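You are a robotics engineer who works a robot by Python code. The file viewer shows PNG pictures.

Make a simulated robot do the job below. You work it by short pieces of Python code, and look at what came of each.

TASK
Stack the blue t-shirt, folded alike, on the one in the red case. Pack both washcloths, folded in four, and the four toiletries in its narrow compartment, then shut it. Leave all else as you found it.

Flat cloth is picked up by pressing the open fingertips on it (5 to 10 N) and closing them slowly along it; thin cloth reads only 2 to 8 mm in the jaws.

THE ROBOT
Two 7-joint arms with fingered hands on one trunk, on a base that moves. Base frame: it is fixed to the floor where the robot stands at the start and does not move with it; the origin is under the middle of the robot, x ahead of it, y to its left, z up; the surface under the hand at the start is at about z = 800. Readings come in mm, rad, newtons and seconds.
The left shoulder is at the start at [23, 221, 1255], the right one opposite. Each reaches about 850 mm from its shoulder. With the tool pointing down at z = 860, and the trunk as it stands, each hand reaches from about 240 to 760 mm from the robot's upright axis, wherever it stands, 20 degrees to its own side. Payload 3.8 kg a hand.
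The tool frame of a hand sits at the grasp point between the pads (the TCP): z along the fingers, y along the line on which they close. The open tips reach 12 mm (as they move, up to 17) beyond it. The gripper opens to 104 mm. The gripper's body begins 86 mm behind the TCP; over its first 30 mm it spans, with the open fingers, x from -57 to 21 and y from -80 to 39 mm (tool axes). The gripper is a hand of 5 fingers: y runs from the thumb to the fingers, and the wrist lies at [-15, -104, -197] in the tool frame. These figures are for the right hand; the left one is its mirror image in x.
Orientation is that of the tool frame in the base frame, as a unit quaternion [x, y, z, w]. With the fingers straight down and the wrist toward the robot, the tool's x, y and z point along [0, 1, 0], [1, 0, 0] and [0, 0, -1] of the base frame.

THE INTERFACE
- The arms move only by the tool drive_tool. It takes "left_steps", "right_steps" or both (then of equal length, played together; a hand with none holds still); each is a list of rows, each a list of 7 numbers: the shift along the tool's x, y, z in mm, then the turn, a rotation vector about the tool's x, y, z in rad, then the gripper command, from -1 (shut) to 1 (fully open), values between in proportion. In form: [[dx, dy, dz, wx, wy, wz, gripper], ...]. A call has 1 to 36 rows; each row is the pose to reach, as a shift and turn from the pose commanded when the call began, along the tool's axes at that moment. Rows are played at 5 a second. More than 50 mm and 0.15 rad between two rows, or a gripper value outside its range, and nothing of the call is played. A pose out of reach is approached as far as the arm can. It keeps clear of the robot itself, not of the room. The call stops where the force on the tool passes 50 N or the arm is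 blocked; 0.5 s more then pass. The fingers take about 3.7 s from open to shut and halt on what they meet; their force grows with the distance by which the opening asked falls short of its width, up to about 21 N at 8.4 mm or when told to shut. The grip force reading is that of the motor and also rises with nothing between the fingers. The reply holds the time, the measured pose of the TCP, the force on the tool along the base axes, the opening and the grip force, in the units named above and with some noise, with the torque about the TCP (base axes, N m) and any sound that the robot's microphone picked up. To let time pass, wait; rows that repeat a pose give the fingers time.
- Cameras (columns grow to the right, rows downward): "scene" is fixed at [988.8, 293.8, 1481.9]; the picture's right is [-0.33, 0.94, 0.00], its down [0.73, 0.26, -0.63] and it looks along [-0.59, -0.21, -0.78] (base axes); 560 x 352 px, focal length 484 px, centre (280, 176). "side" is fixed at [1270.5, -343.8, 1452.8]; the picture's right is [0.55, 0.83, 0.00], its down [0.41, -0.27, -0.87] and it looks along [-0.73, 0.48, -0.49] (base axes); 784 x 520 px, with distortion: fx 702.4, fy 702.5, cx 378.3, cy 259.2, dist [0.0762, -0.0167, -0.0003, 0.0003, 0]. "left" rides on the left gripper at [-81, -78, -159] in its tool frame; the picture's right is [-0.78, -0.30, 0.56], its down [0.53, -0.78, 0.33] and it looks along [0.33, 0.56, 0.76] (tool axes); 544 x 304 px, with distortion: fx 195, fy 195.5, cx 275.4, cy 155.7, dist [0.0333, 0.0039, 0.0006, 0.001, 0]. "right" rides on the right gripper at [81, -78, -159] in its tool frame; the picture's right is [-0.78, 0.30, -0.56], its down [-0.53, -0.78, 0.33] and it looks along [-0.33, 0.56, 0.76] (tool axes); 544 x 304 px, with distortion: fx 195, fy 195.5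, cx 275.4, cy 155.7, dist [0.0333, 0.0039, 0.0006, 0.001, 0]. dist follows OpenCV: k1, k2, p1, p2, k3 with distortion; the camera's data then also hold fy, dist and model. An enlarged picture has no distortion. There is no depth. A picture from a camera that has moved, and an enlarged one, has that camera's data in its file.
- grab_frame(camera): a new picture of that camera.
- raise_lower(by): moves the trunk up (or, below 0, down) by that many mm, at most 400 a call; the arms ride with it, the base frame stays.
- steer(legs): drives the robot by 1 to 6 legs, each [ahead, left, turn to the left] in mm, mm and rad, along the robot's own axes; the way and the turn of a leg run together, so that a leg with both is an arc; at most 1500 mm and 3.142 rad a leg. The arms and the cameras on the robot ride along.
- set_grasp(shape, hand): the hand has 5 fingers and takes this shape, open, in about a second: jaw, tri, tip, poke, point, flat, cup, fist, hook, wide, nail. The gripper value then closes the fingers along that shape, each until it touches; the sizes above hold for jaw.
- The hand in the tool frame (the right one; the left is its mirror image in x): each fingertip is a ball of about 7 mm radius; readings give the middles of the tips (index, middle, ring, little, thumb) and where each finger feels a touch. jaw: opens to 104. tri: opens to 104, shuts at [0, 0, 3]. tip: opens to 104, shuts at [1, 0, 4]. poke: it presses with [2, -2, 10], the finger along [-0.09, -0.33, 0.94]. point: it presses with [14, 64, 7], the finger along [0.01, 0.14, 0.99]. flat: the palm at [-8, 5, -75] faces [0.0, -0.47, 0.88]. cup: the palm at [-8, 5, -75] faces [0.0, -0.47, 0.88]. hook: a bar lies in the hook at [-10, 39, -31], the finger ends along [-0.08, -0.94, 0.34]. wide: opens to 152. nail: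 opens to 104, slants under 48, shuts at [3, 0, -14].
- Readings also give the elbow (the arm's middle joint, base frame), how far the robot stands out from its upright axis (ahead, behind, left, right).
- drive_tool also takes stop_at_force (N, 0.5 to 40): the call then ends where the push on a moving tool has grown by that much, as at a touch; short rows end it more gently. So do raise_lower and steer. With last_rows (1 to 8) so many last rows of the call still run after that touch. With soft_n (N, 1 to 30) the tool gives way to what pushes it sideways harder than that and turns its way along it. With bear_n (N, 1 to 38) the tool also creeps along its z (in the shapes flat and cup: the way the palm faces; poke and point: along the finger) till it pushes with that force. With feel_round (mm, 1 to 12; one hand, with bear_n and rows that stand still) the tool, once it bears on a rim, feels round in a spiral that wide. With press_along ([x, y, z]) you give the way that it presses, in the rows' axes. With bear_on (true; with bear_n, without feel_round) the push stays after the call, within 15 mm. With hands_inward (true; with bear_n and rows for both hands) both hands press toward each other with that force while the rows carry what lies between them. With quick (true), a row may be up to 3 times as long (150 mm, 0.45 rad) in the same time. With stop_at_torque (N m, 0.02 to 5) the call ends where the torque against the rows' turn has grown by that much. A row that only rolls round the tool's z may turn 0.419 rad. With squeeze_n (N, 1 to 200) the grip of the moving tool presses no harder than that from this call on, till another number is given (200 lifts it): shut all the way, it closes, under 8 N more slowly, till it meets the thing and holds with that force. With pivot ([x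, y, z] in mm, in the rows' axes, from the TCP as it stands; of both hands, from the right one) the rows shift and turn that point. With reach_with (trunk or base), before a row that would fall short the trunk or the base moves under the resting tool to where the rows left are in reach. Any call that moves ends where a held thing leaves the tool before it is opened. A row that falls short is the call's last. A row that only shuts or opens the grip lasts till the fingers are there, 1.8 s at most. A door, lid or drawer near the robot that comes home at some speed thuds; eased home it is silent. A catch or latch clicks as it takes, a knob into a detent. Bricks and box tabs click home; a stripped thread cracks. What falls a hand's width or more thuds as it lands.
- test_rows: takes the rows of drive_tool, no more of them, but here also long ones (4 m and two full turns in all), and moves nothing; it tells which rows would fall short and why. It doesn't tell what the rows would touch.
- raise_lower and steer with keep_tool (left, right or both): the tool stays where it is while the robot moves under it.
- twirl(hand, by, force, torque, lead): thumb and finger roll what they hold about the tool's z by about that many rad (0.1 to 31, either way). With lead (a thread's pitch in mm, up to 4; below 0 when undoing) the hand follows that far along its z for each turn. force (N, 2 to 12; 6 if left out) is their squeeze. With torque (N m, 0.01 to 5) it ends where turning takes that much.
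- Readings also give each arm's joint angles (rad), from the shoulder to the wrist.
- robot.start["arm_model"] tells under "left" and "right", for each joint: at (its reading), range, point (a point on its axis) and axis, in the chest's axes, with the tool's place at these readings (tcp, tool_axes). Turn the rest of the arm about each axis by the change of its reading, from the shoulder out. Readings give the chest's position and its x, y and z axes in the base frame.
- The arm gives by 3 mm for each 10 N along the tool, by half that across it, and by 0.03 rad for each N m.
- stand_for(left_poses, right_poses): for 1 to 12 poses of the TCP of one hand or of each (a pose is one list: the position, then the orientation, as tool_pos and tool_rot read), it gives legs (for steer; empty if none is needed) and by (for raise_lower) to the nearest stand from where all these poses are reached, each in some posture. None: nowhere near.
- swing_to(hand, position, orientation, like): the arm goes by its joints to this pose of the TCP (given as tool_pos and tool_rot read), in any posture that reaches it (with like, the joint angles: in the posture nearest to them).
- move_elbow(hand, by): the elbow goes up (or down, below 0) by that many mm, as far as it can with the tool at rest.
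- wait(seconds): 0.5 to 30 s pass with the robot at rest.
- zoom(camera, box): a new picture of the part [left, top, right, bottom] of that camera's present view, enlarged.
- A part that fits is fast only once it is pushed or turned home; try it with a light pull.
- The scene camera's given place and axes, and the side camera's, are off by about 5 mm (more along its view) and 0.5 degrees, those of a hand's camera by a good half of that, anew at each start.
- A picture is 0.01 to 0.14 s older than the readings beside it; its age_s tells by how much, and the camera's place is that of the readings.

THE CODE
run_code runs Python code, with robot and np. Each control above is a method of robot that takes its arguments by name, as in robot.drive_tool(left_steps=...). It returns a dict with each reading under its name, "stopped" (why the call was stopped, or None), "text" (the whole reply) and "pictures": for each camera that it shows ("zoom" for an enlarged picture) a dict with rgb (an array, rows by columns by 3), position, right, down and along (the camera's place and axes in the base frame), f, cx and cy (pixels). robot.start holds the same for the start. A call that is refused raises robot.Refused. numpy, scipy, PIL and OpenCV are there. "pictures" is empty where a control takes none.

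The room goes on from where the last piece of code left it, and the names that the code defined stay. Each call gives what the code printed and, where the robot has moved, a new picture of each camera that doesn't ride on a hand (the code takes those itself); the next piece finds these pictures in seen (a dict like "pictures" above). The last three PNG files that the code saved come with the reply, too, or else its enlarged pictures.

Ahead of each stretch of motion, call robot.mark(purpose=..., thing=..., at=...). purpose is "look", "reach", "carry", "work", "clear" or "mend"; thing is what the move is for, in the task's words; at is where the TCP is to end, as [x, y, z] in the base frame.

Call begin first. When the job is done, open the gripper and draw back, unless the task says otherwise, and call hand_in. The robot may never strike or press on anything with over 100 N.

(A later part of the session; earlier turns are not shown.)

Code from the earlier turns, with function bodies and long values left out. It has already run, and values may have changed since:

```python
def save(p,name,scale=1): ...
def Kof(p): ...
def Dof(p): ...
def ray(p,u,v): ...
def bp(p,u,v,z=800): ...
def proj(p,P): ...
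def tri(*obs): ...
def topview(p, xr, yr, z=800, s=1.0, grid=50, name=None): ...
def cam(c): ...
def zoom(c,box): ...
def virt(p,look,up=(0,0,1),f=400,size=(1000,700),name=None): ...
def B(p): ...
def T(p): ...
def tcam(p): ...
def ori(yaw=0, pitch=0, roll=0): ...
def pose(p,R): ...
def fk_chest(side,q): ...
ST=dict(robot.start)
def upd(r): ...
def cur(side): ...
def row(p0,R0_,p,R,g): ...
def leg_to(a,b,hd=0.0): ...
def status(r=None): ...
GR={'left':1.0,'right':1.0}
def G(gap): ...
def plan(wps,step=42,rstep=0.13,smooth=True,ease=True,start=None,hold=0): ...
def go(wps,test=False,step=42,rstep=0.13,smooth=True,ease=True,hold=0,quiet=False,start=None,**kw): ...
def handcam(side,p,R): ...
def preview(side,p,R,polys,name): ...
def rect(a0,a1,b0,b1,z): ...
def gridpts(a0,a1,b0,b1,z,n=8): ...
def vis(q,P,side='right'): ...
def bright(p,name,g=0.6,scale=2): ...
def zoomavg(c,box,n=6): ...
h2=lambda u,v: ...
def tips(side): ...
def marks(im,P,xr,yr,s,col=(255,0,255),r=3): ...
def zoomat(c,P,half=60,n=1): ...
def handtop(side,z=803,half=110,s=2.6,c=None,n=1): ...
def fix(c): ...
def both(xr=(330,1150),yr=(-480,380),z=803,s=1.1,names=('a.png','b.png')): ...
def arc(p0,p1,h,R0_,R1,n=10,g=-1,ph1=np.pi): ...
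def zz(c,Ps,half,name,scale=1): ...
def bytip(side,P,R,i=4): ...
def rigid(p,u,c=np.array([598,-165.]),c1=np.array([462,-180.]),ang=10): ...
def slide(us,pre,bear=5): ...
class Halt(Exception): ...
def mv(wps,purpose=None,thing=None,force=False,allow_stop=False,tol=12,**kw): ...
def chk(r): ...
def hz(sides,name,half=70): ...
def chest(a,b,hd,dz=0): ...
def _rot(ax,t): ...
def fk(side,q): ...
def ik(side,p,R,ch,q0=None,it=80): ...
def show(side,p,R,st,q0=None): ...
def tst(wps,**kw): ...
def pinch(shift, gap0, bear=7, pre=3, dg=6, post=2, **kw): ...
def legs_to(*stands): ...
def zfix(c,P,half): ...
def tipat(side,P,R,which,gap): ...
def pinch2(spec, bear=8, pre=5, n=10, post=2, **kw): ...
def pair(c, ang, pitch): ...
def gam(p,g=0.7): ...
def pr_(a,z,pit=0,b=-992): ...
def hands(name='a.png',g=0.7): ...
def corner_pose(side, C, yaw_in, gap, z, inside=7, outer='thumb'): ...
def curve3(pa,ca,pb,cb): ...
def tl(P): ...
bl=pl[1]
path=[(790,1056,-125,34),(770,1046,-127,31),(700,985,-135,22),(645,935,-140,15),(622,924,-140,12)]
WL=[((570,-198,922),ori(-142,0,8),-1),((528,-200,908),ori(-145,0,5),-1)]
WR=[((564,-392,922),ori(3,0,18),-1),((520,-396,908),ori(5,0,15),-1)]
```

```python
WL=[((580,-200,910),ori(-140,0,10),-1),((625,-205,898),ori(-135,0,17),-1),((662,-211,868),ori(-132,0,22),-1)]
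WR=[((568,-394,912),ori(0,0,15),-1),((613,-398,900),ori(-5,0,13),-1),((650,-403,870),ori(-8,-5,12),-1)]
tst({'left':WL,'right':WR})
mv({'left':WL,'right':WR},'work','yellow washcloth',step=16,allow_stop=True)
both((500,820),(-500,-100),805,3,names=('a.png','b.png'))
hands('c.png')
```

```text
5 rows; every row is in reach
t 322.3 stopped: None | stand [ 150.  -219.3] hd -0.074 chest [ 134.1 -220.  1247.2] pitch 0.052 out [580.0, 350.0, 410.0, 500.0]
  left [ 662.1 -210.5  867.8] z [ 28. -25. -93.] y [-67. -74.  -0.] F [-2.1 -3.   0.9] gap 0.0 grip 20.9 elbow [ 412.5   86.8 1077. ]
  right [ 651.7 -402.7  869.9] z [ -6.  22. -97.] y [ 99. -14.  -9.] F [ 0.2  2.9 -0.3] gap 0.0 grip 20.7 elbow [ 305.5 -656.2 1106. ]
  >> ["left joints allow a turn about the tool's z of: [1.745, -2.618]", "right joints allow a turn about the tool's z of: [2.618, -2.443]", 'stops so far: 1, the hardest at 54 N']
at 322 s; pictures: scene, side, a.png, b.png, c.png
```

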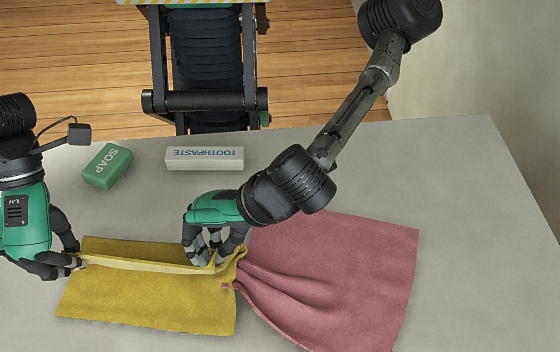

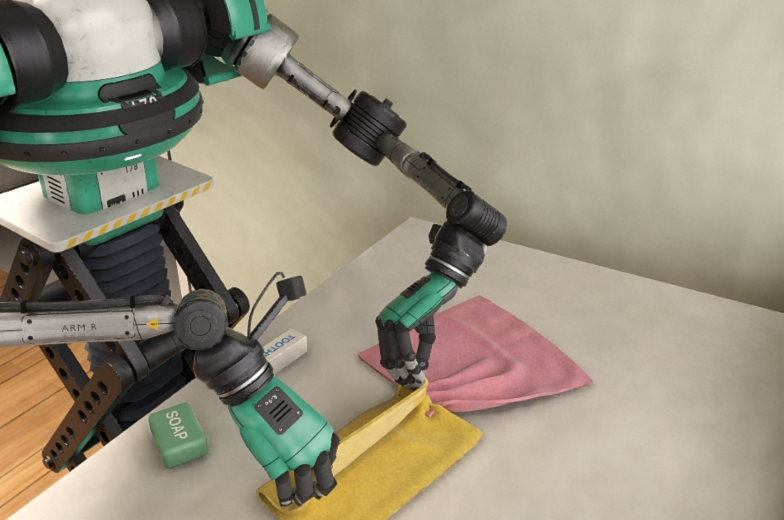

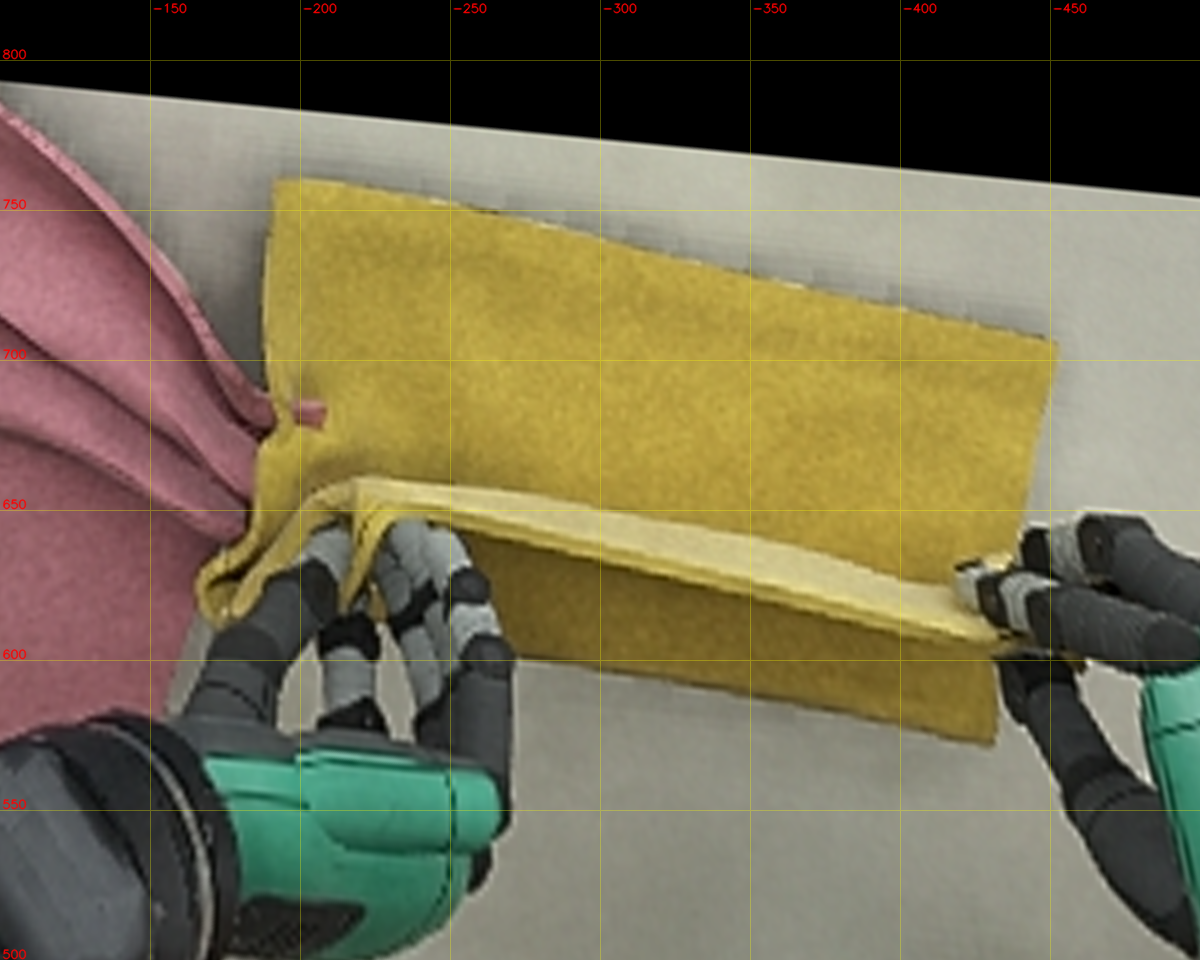

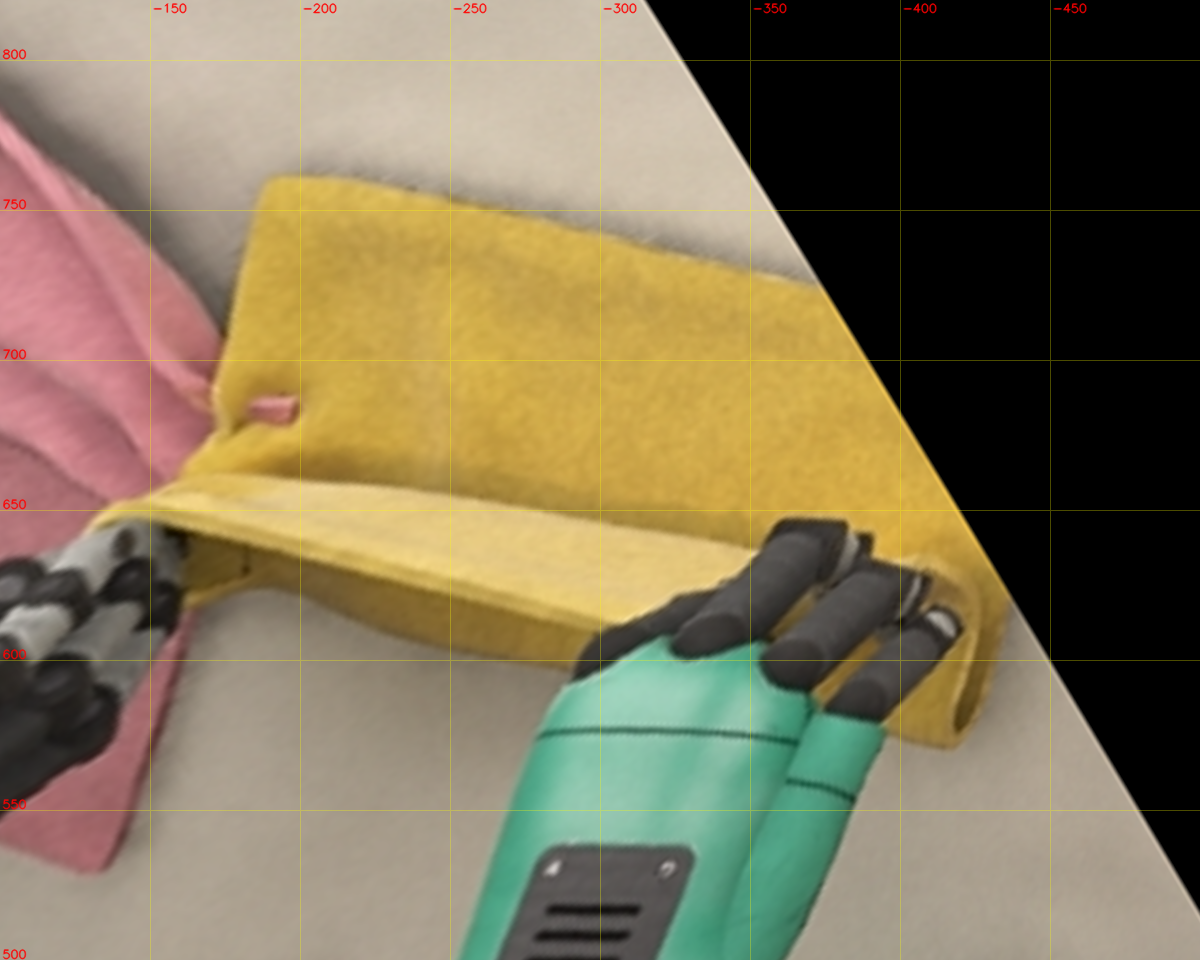

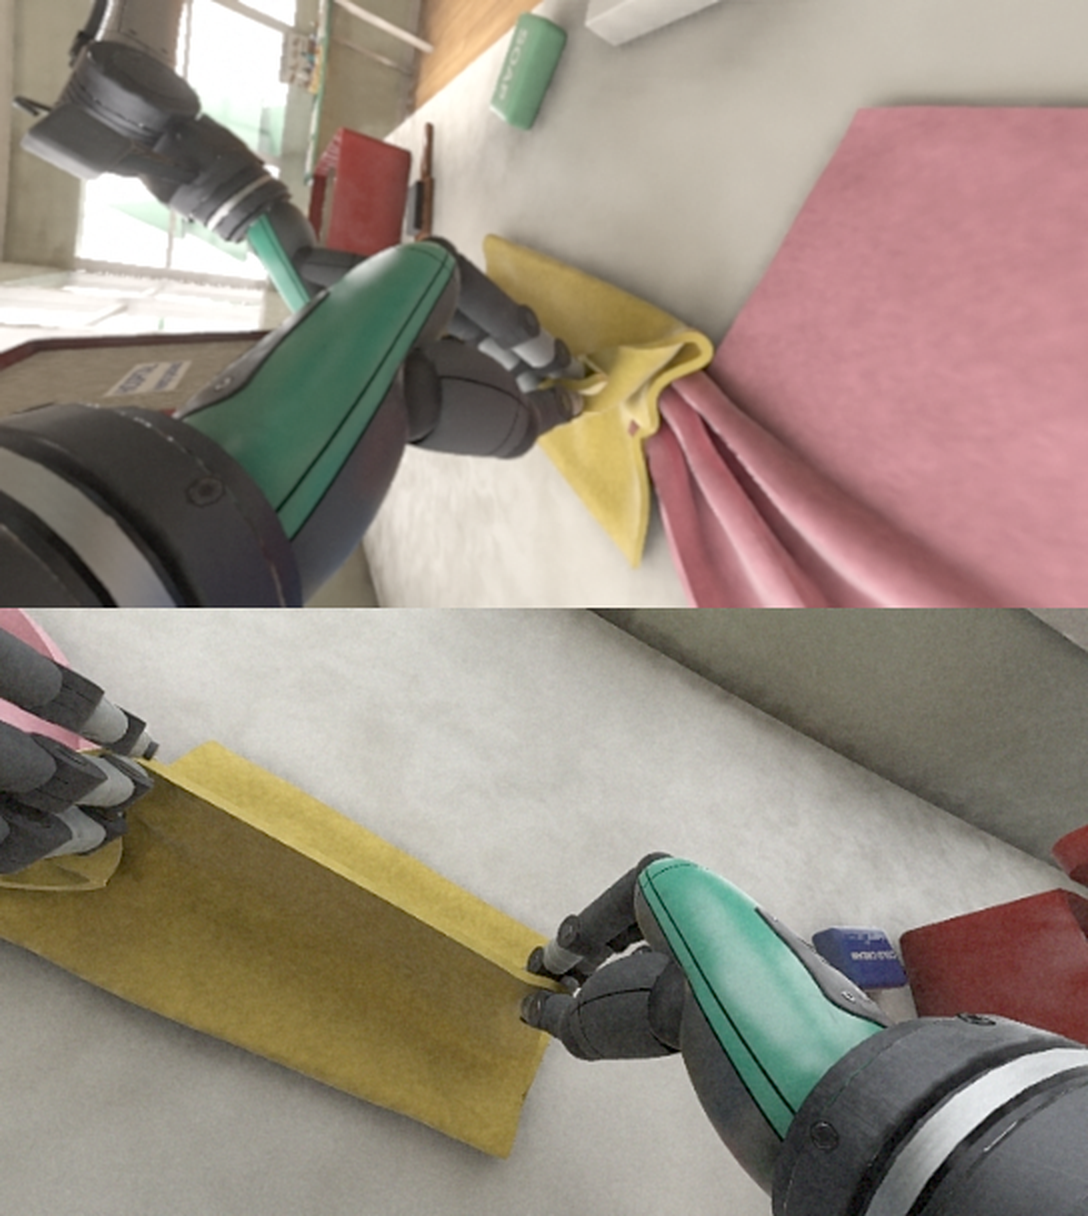

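```python
WL=[((680,-217,848),ori(-133,0,22),-1),((690,-220,832),ori(-134,0,22),-1)]
WR=[((669,-409,850),ori(-10,-8,10),-1),((678,-413,832),ori(-10,-10,8),-1)]
mv({'left':WL,'right':WR},'work','yellow washcloth',step=12,allow_stop=True)
assert not ST['stopped']
robot.mark(purpose='clear',thing='yellow washcloth',at=list(map(float,B(np.array([730,-175,880.])))))
r=robot.drive_tool(left_steps=[[0,0,0,0,0,0,G(45)]],right_steps=[[0,0,0,0,0,0,G(45)]]); GR['left']=GR['right']=G(45); upd(r); status()
both((500,820),(-500,-100),805,3,names=('a.png','b.png'))
hands('c.png')
```

```text
t 323.9 stopped: None | stand [ 150.  -219.3] hd -0.074 chest [ 134.2 -220.  1245.5] pitch 0.053 out [610.0, 350.0, 360.0, 470.0]
  left [ 689.4 -220.3  832.6] z [ 27. -27. -93.] y [-69. -72.   0.] F [-2.2 -3.1  1.6] gap 0.0 grip 21.3 elbow [ 428.4   42.  1079. ]
  right [ 677.3 -413.2  832.4] z [-15.  16. -98.] y [ 97. -17. -17.] F [0.7 2.5 0. ] gap 0.0 grip 21.1 elbow [ 335.6 -627.2 1099. ]
  >> ["left joints allow a turn about the tool's z of: [1.396, -2.443]", "right joints allow a turn about the tool's z of: [1.745, -1.745]", 'stops so far: 1, the hardest at 54 N']
t 325.1 stopped: None | stand [ 150.  -219.3] hd -0.074 chest [ 134.4 -220.  1245.5] pitch 0.053 out [610.0, 350.0, 360.0, 470.0]
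  left [ 689.5 -219.6  832.3] z [ 27. -26. -93.] y [-69. -72.   0.] F [-1.2 -0.4  1.1] gap 45.0 grip 0.0 elbow [ 427.7   43.3 1079. ]
  right [ 676.9 -413.5  832.1] z [-15.  16. -98.] y [ 97. -17. -17.] F [-0.  -0.1 -0.2] gap 44.5 grip 0.0 elbow [ 334.5 -627.6 1099.2]
at 325 s; pictures: scene, side, a.png, b.png, c.png
```

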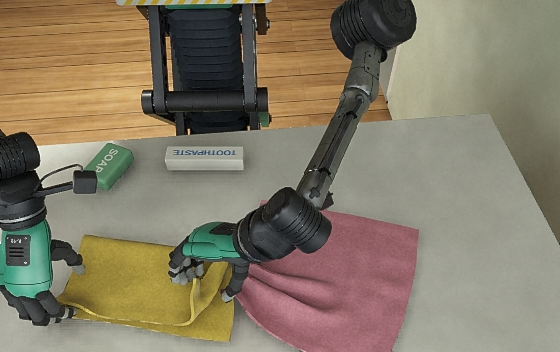

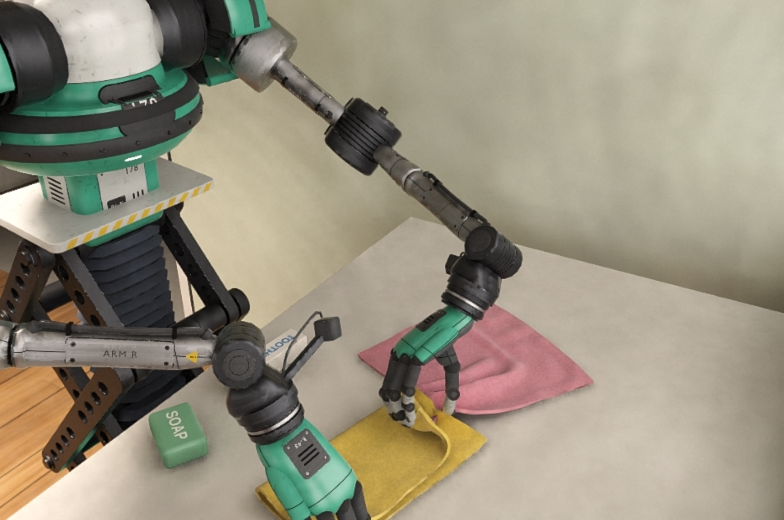

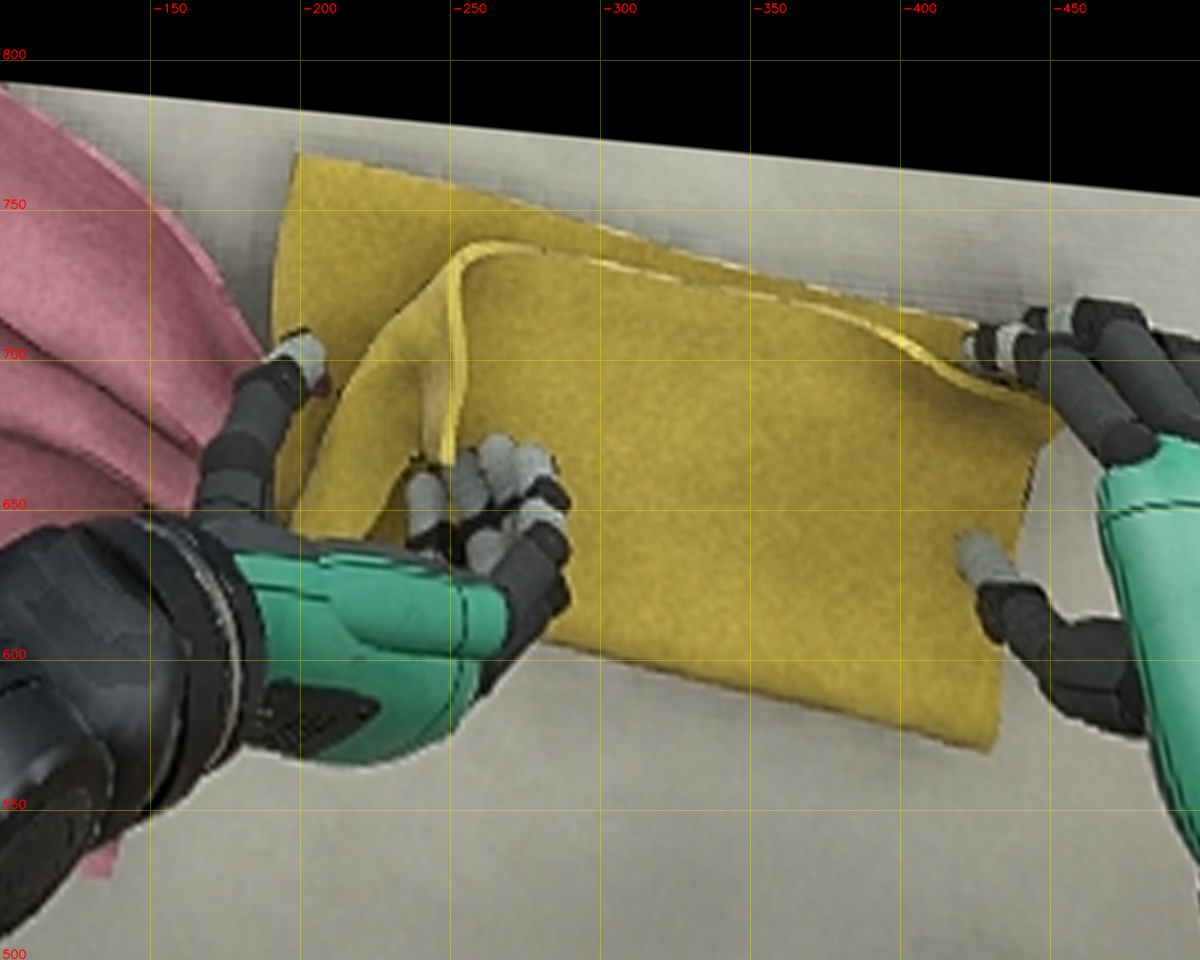

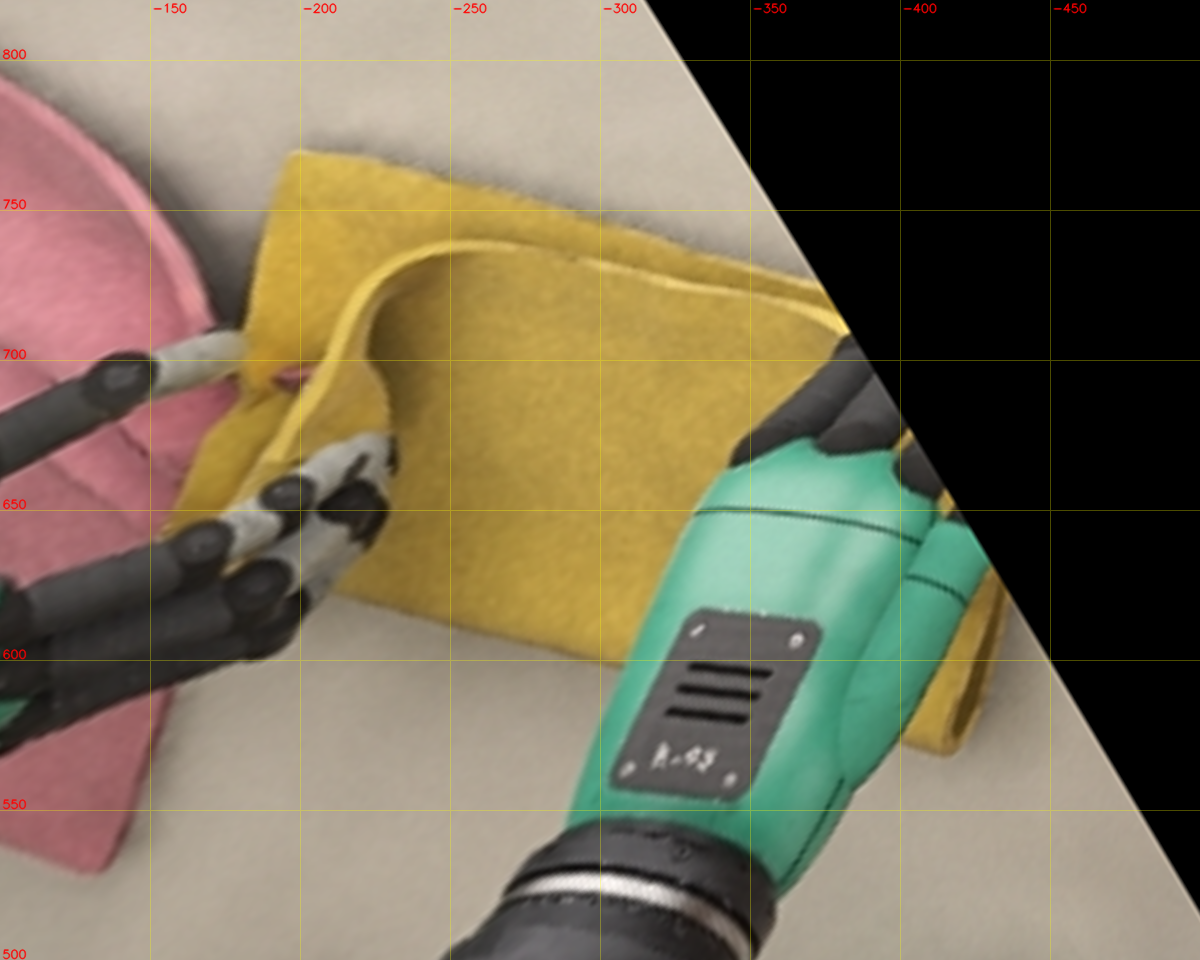

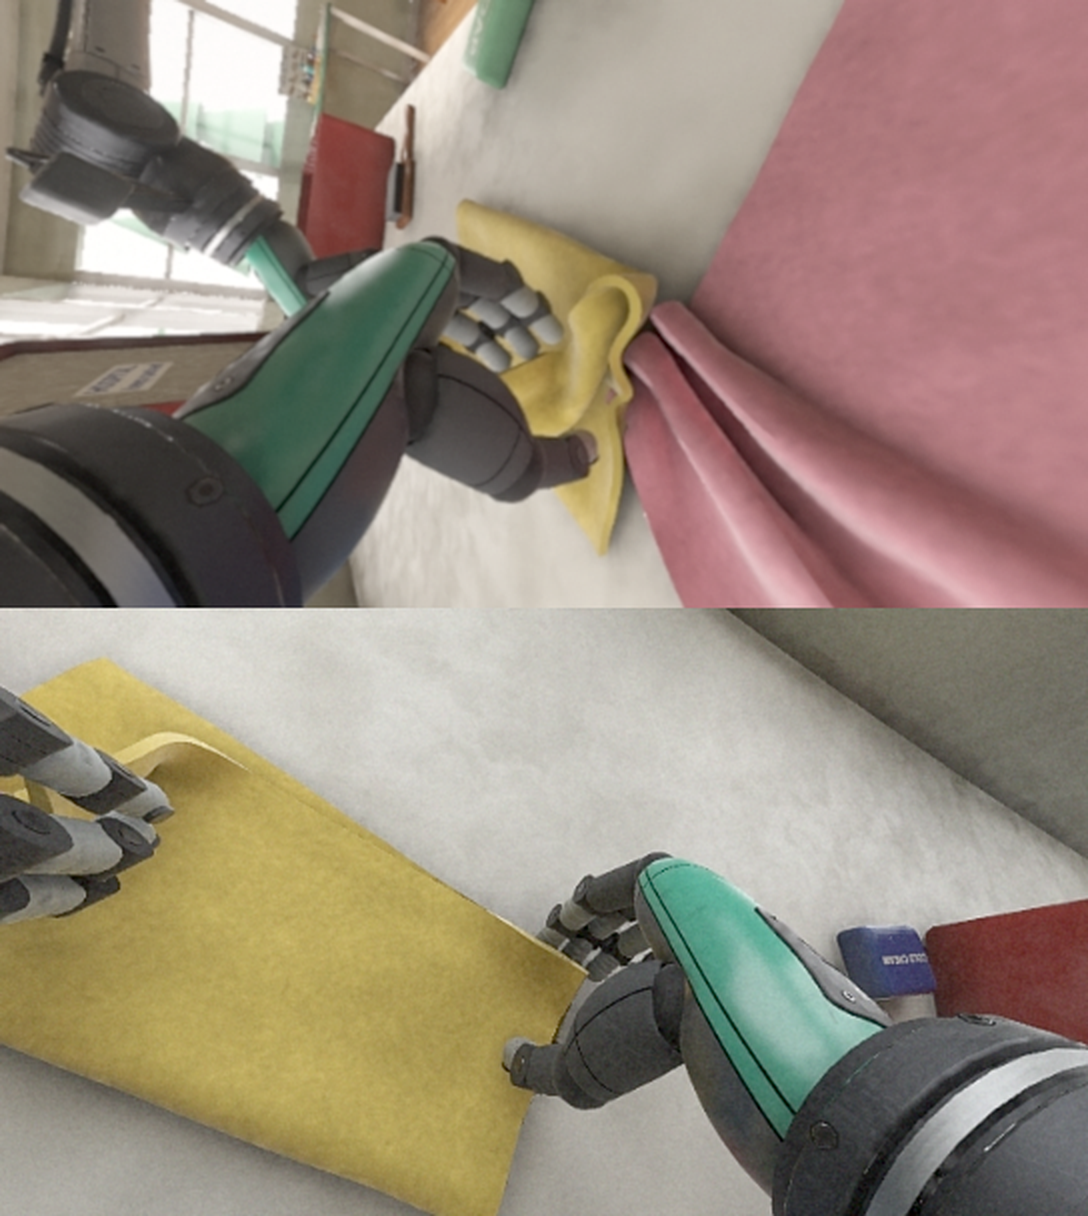

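```python
WL=[((700,-213,832),ori(-136,-10,14),G(45)),((752,-178,830),ori(-136,-14,14),G(45)),((758,-165,880),ori(-125,-12,14),G(45))]
WR=[((690,-416,833),ori(-10,-6,6),G(45)),((708,-420,842),ori(-10,0,4),G(45)),((700,-430,895),ori(0,0,0),G(45))]
tst({'left':WL,'right':WR})
mv({'left':WL,'right':WR},'work','yellow washcloth',step=14,allow_stop=True)
both((500,820),(-500,-100),808,3,names=('a.png','b.png'))
hands('c.png')
```

```text
6 rows; every row is in reach
t 328.0 stopped: None | stand [ 150.  -219.3] hd -0.074 chest [ 134.2 -220.  1246.4] pitch 0.052 out [650.0, 350.0, 350.0, 490.0]
  left [ 758.3 -165.7  880. ] z [ 32.   3. -95.] y [-56. -80. -21.] F [-0.8 -0.2  1. ] gap 45.2 grip 0.2 elbow [ 460.5   21.5 1136. ]
  right [ 700.3 -430.4  894.7] z [   1.   -0. -100.] y [100.  -1.   1.] F [-0.3 -0.1 -0.2] gap 44.8 grip 0.0 elbow [ 333.4 -643.7 1122. ]
  >> ["left joints allow a turn about the tool's z of: [0.175, -4.189]", "right joints allow a turn about the tool's z of: [2.094, -1.92]", 'stops so far: 1, the hardest at 54 N']
at 328 s; pictures: scene, side, a.png, b.png, c.png
```

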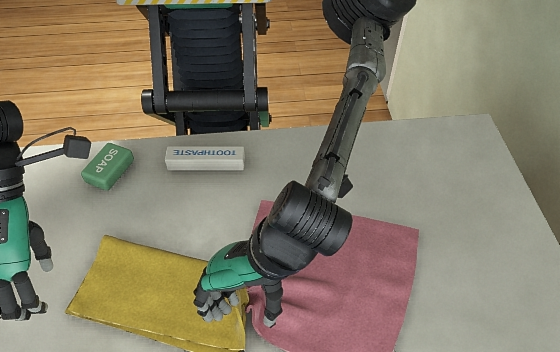

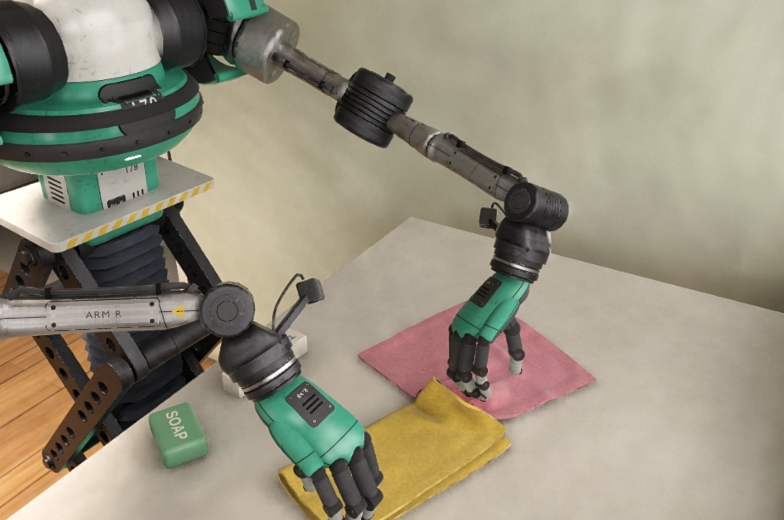

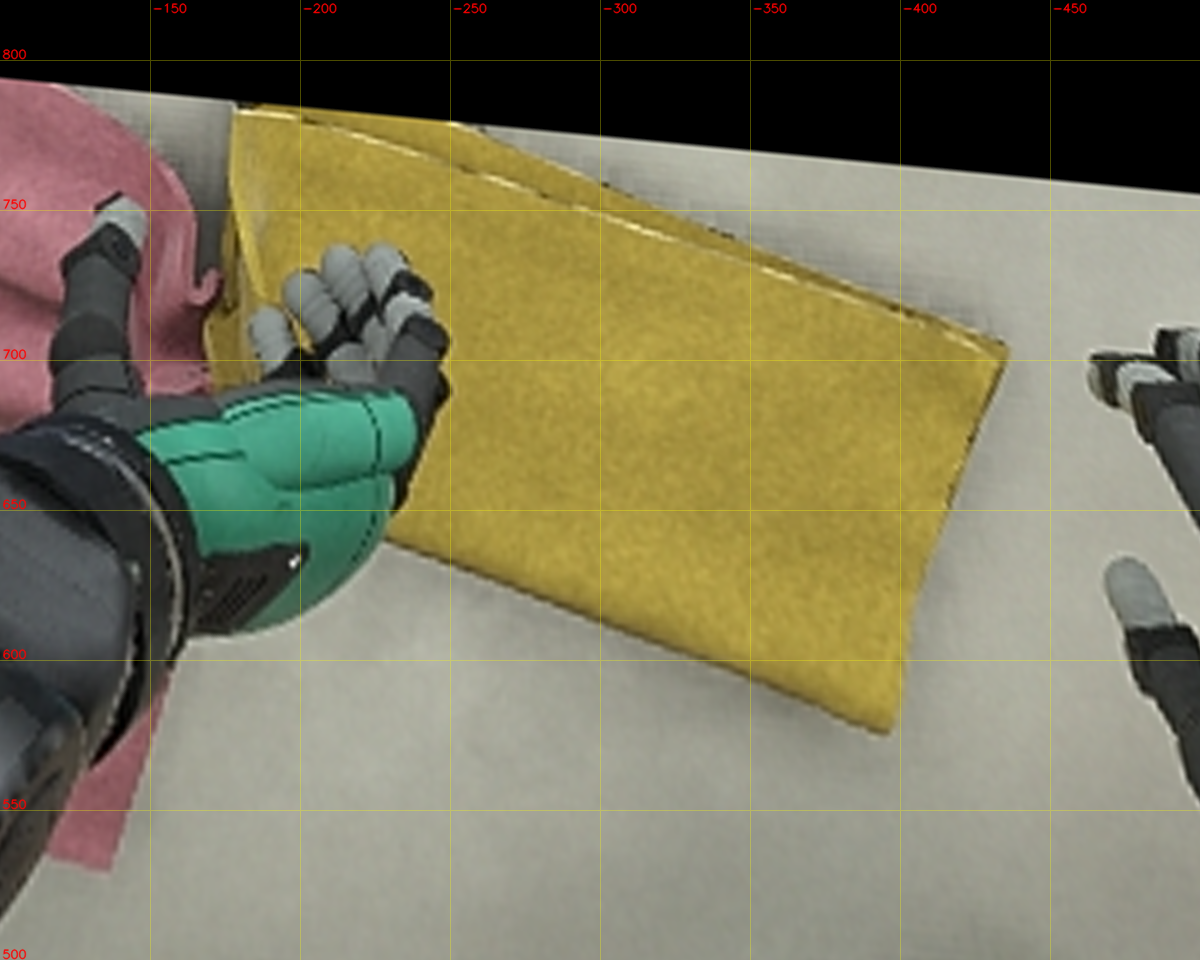

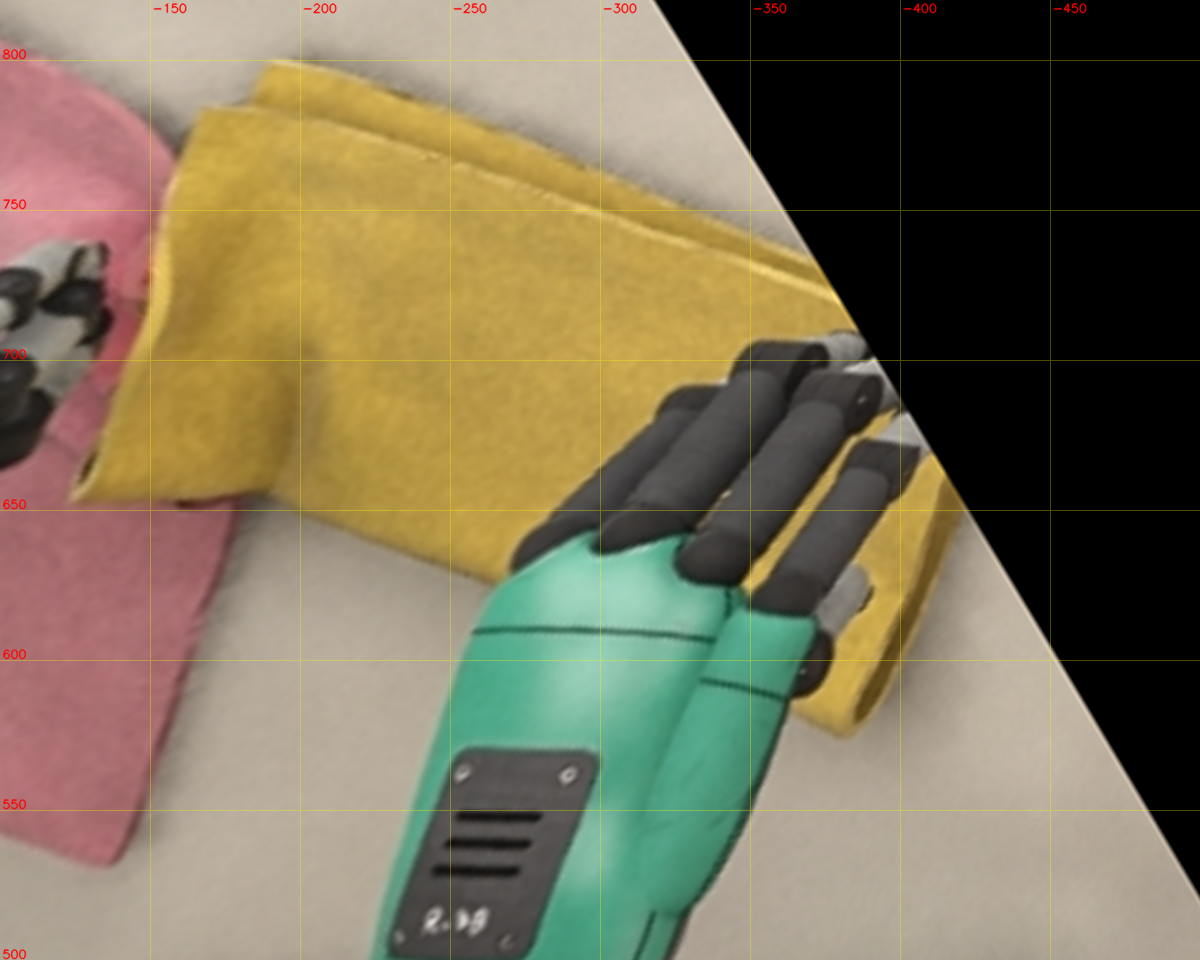

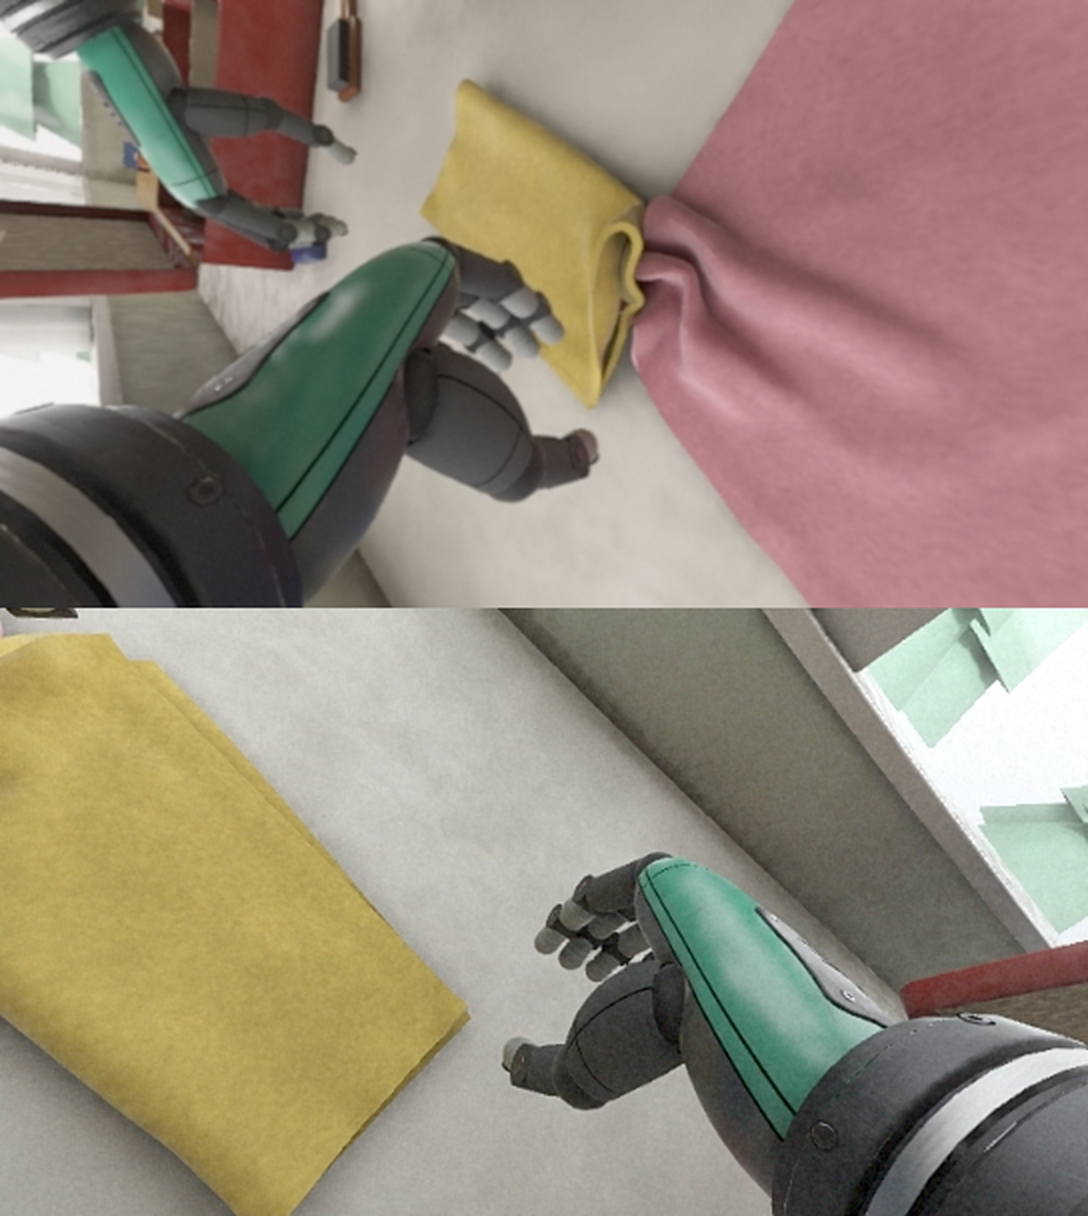

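```python
WL=[((700,-30,890),ori(-70,0,0),G(40)),((640,58,845),ori(-20,0,0),G(40)),((640,60,810),ori(-20,0,0),G(40))]
WR=[((710,-360,890),ori(-5,0,0),G(45)),((720,-272,850),ori(-15,0,0),G(45)),((720,-270,820),ori(-15,0,0),G(45))]
tst({'left':WL,'right':WR})
mv({'left':WL,'right':WR},'reach','washcloths',step=28,allow_stop=True)
```

```text
17 rows; every row is in reach
t 331.9 stopped: None | stand [ 150.  -219.3] hd -0.074 chest [ 133.1 -220.2 1246.6] pitch 0.051 out [640.0, 350.0, 560.0, 330.0]
  left [639.8  60.  811.8] z [  -0.   -0. -100.] y [ 94. -34.  -0.] F [2.3 0.5 1.8] gap 40.7 grip 0.2 elbow [ 274.3  252.2 1125. ]
  right [ 718.5 -269.4  821.7] z [  -0.   -0. -100.] y [ 97. -25.  -0.] F [ 0.1 -0.   1.9] gap 44.8 grip 0.1 elbow [ 394.6 -494.8 1078. ]
  >> ["left joints allow a turn about the tool's z of: [2.967, -2.094]", "right joints allow a turn about the tool's z of: [0.873, -1.745]", 'stops so far: 1, the hardest at 54 N']
at 332 s; pictures: scene, side
```

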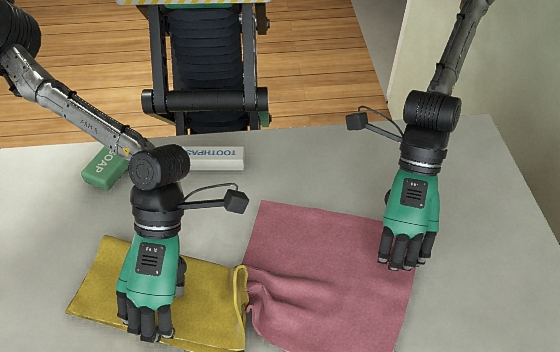

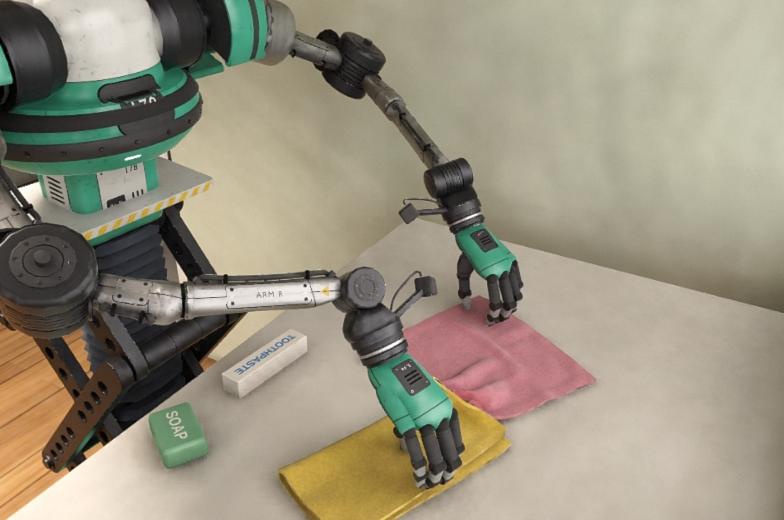

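```python
WL=[((638,62,810.6),ori(-20,0,0),G(40)),((588,120,810.6),ori(-20,0,0),G(40))]
WR=[((718.5,-269.4,820.3),ori(-15,0,0),G(45)),((718.5,-269.4,820.2),ori(-15,0,0),G(45))]
mv({'left':WL,'right':WR},'work','pink washcloth',step=14,allow_stop=True)
both((440,860),(-480,240),803,1.9,names=('a.png','b.png'))
zz('scene',[(715,-170,810)],70,'c.png',scale=1.8)
```

```text
t 333.7 stopped: None | stand [ 150.  -219.3] hd -0.074 chest [ 133.4 -220.2 1246.5] pitch 0.052 out [640.0, 350.0, 570.0, 330.0]
  left [589.  118.7 811.5] z [   0.   -0. -100.] y [ 94. -34.   0.] F [ 2.8 -1.8  3.5] gap 41.2 grip 0.1 elbow [ 241.   280.8 1186. ]
  right [ 718.6 -269.1  821. ] z [  -0.   -0. -100.] y [ 97. -25.  -0.] F [0.  0.3 3.5] gap 44.5 grip 0.0 elbow [ 394.6 -494.8 1078. ]
  >> ["left joints allow a turn about the tool's z of: [0.0, 0.0]", "right joints allow a turn about the tool's z of: [0.873, -1.745]", 'stops so far: 1, the hardest at 54 N']
at 334 s; pictures: scene, side, a.png, b.png, c.png
```

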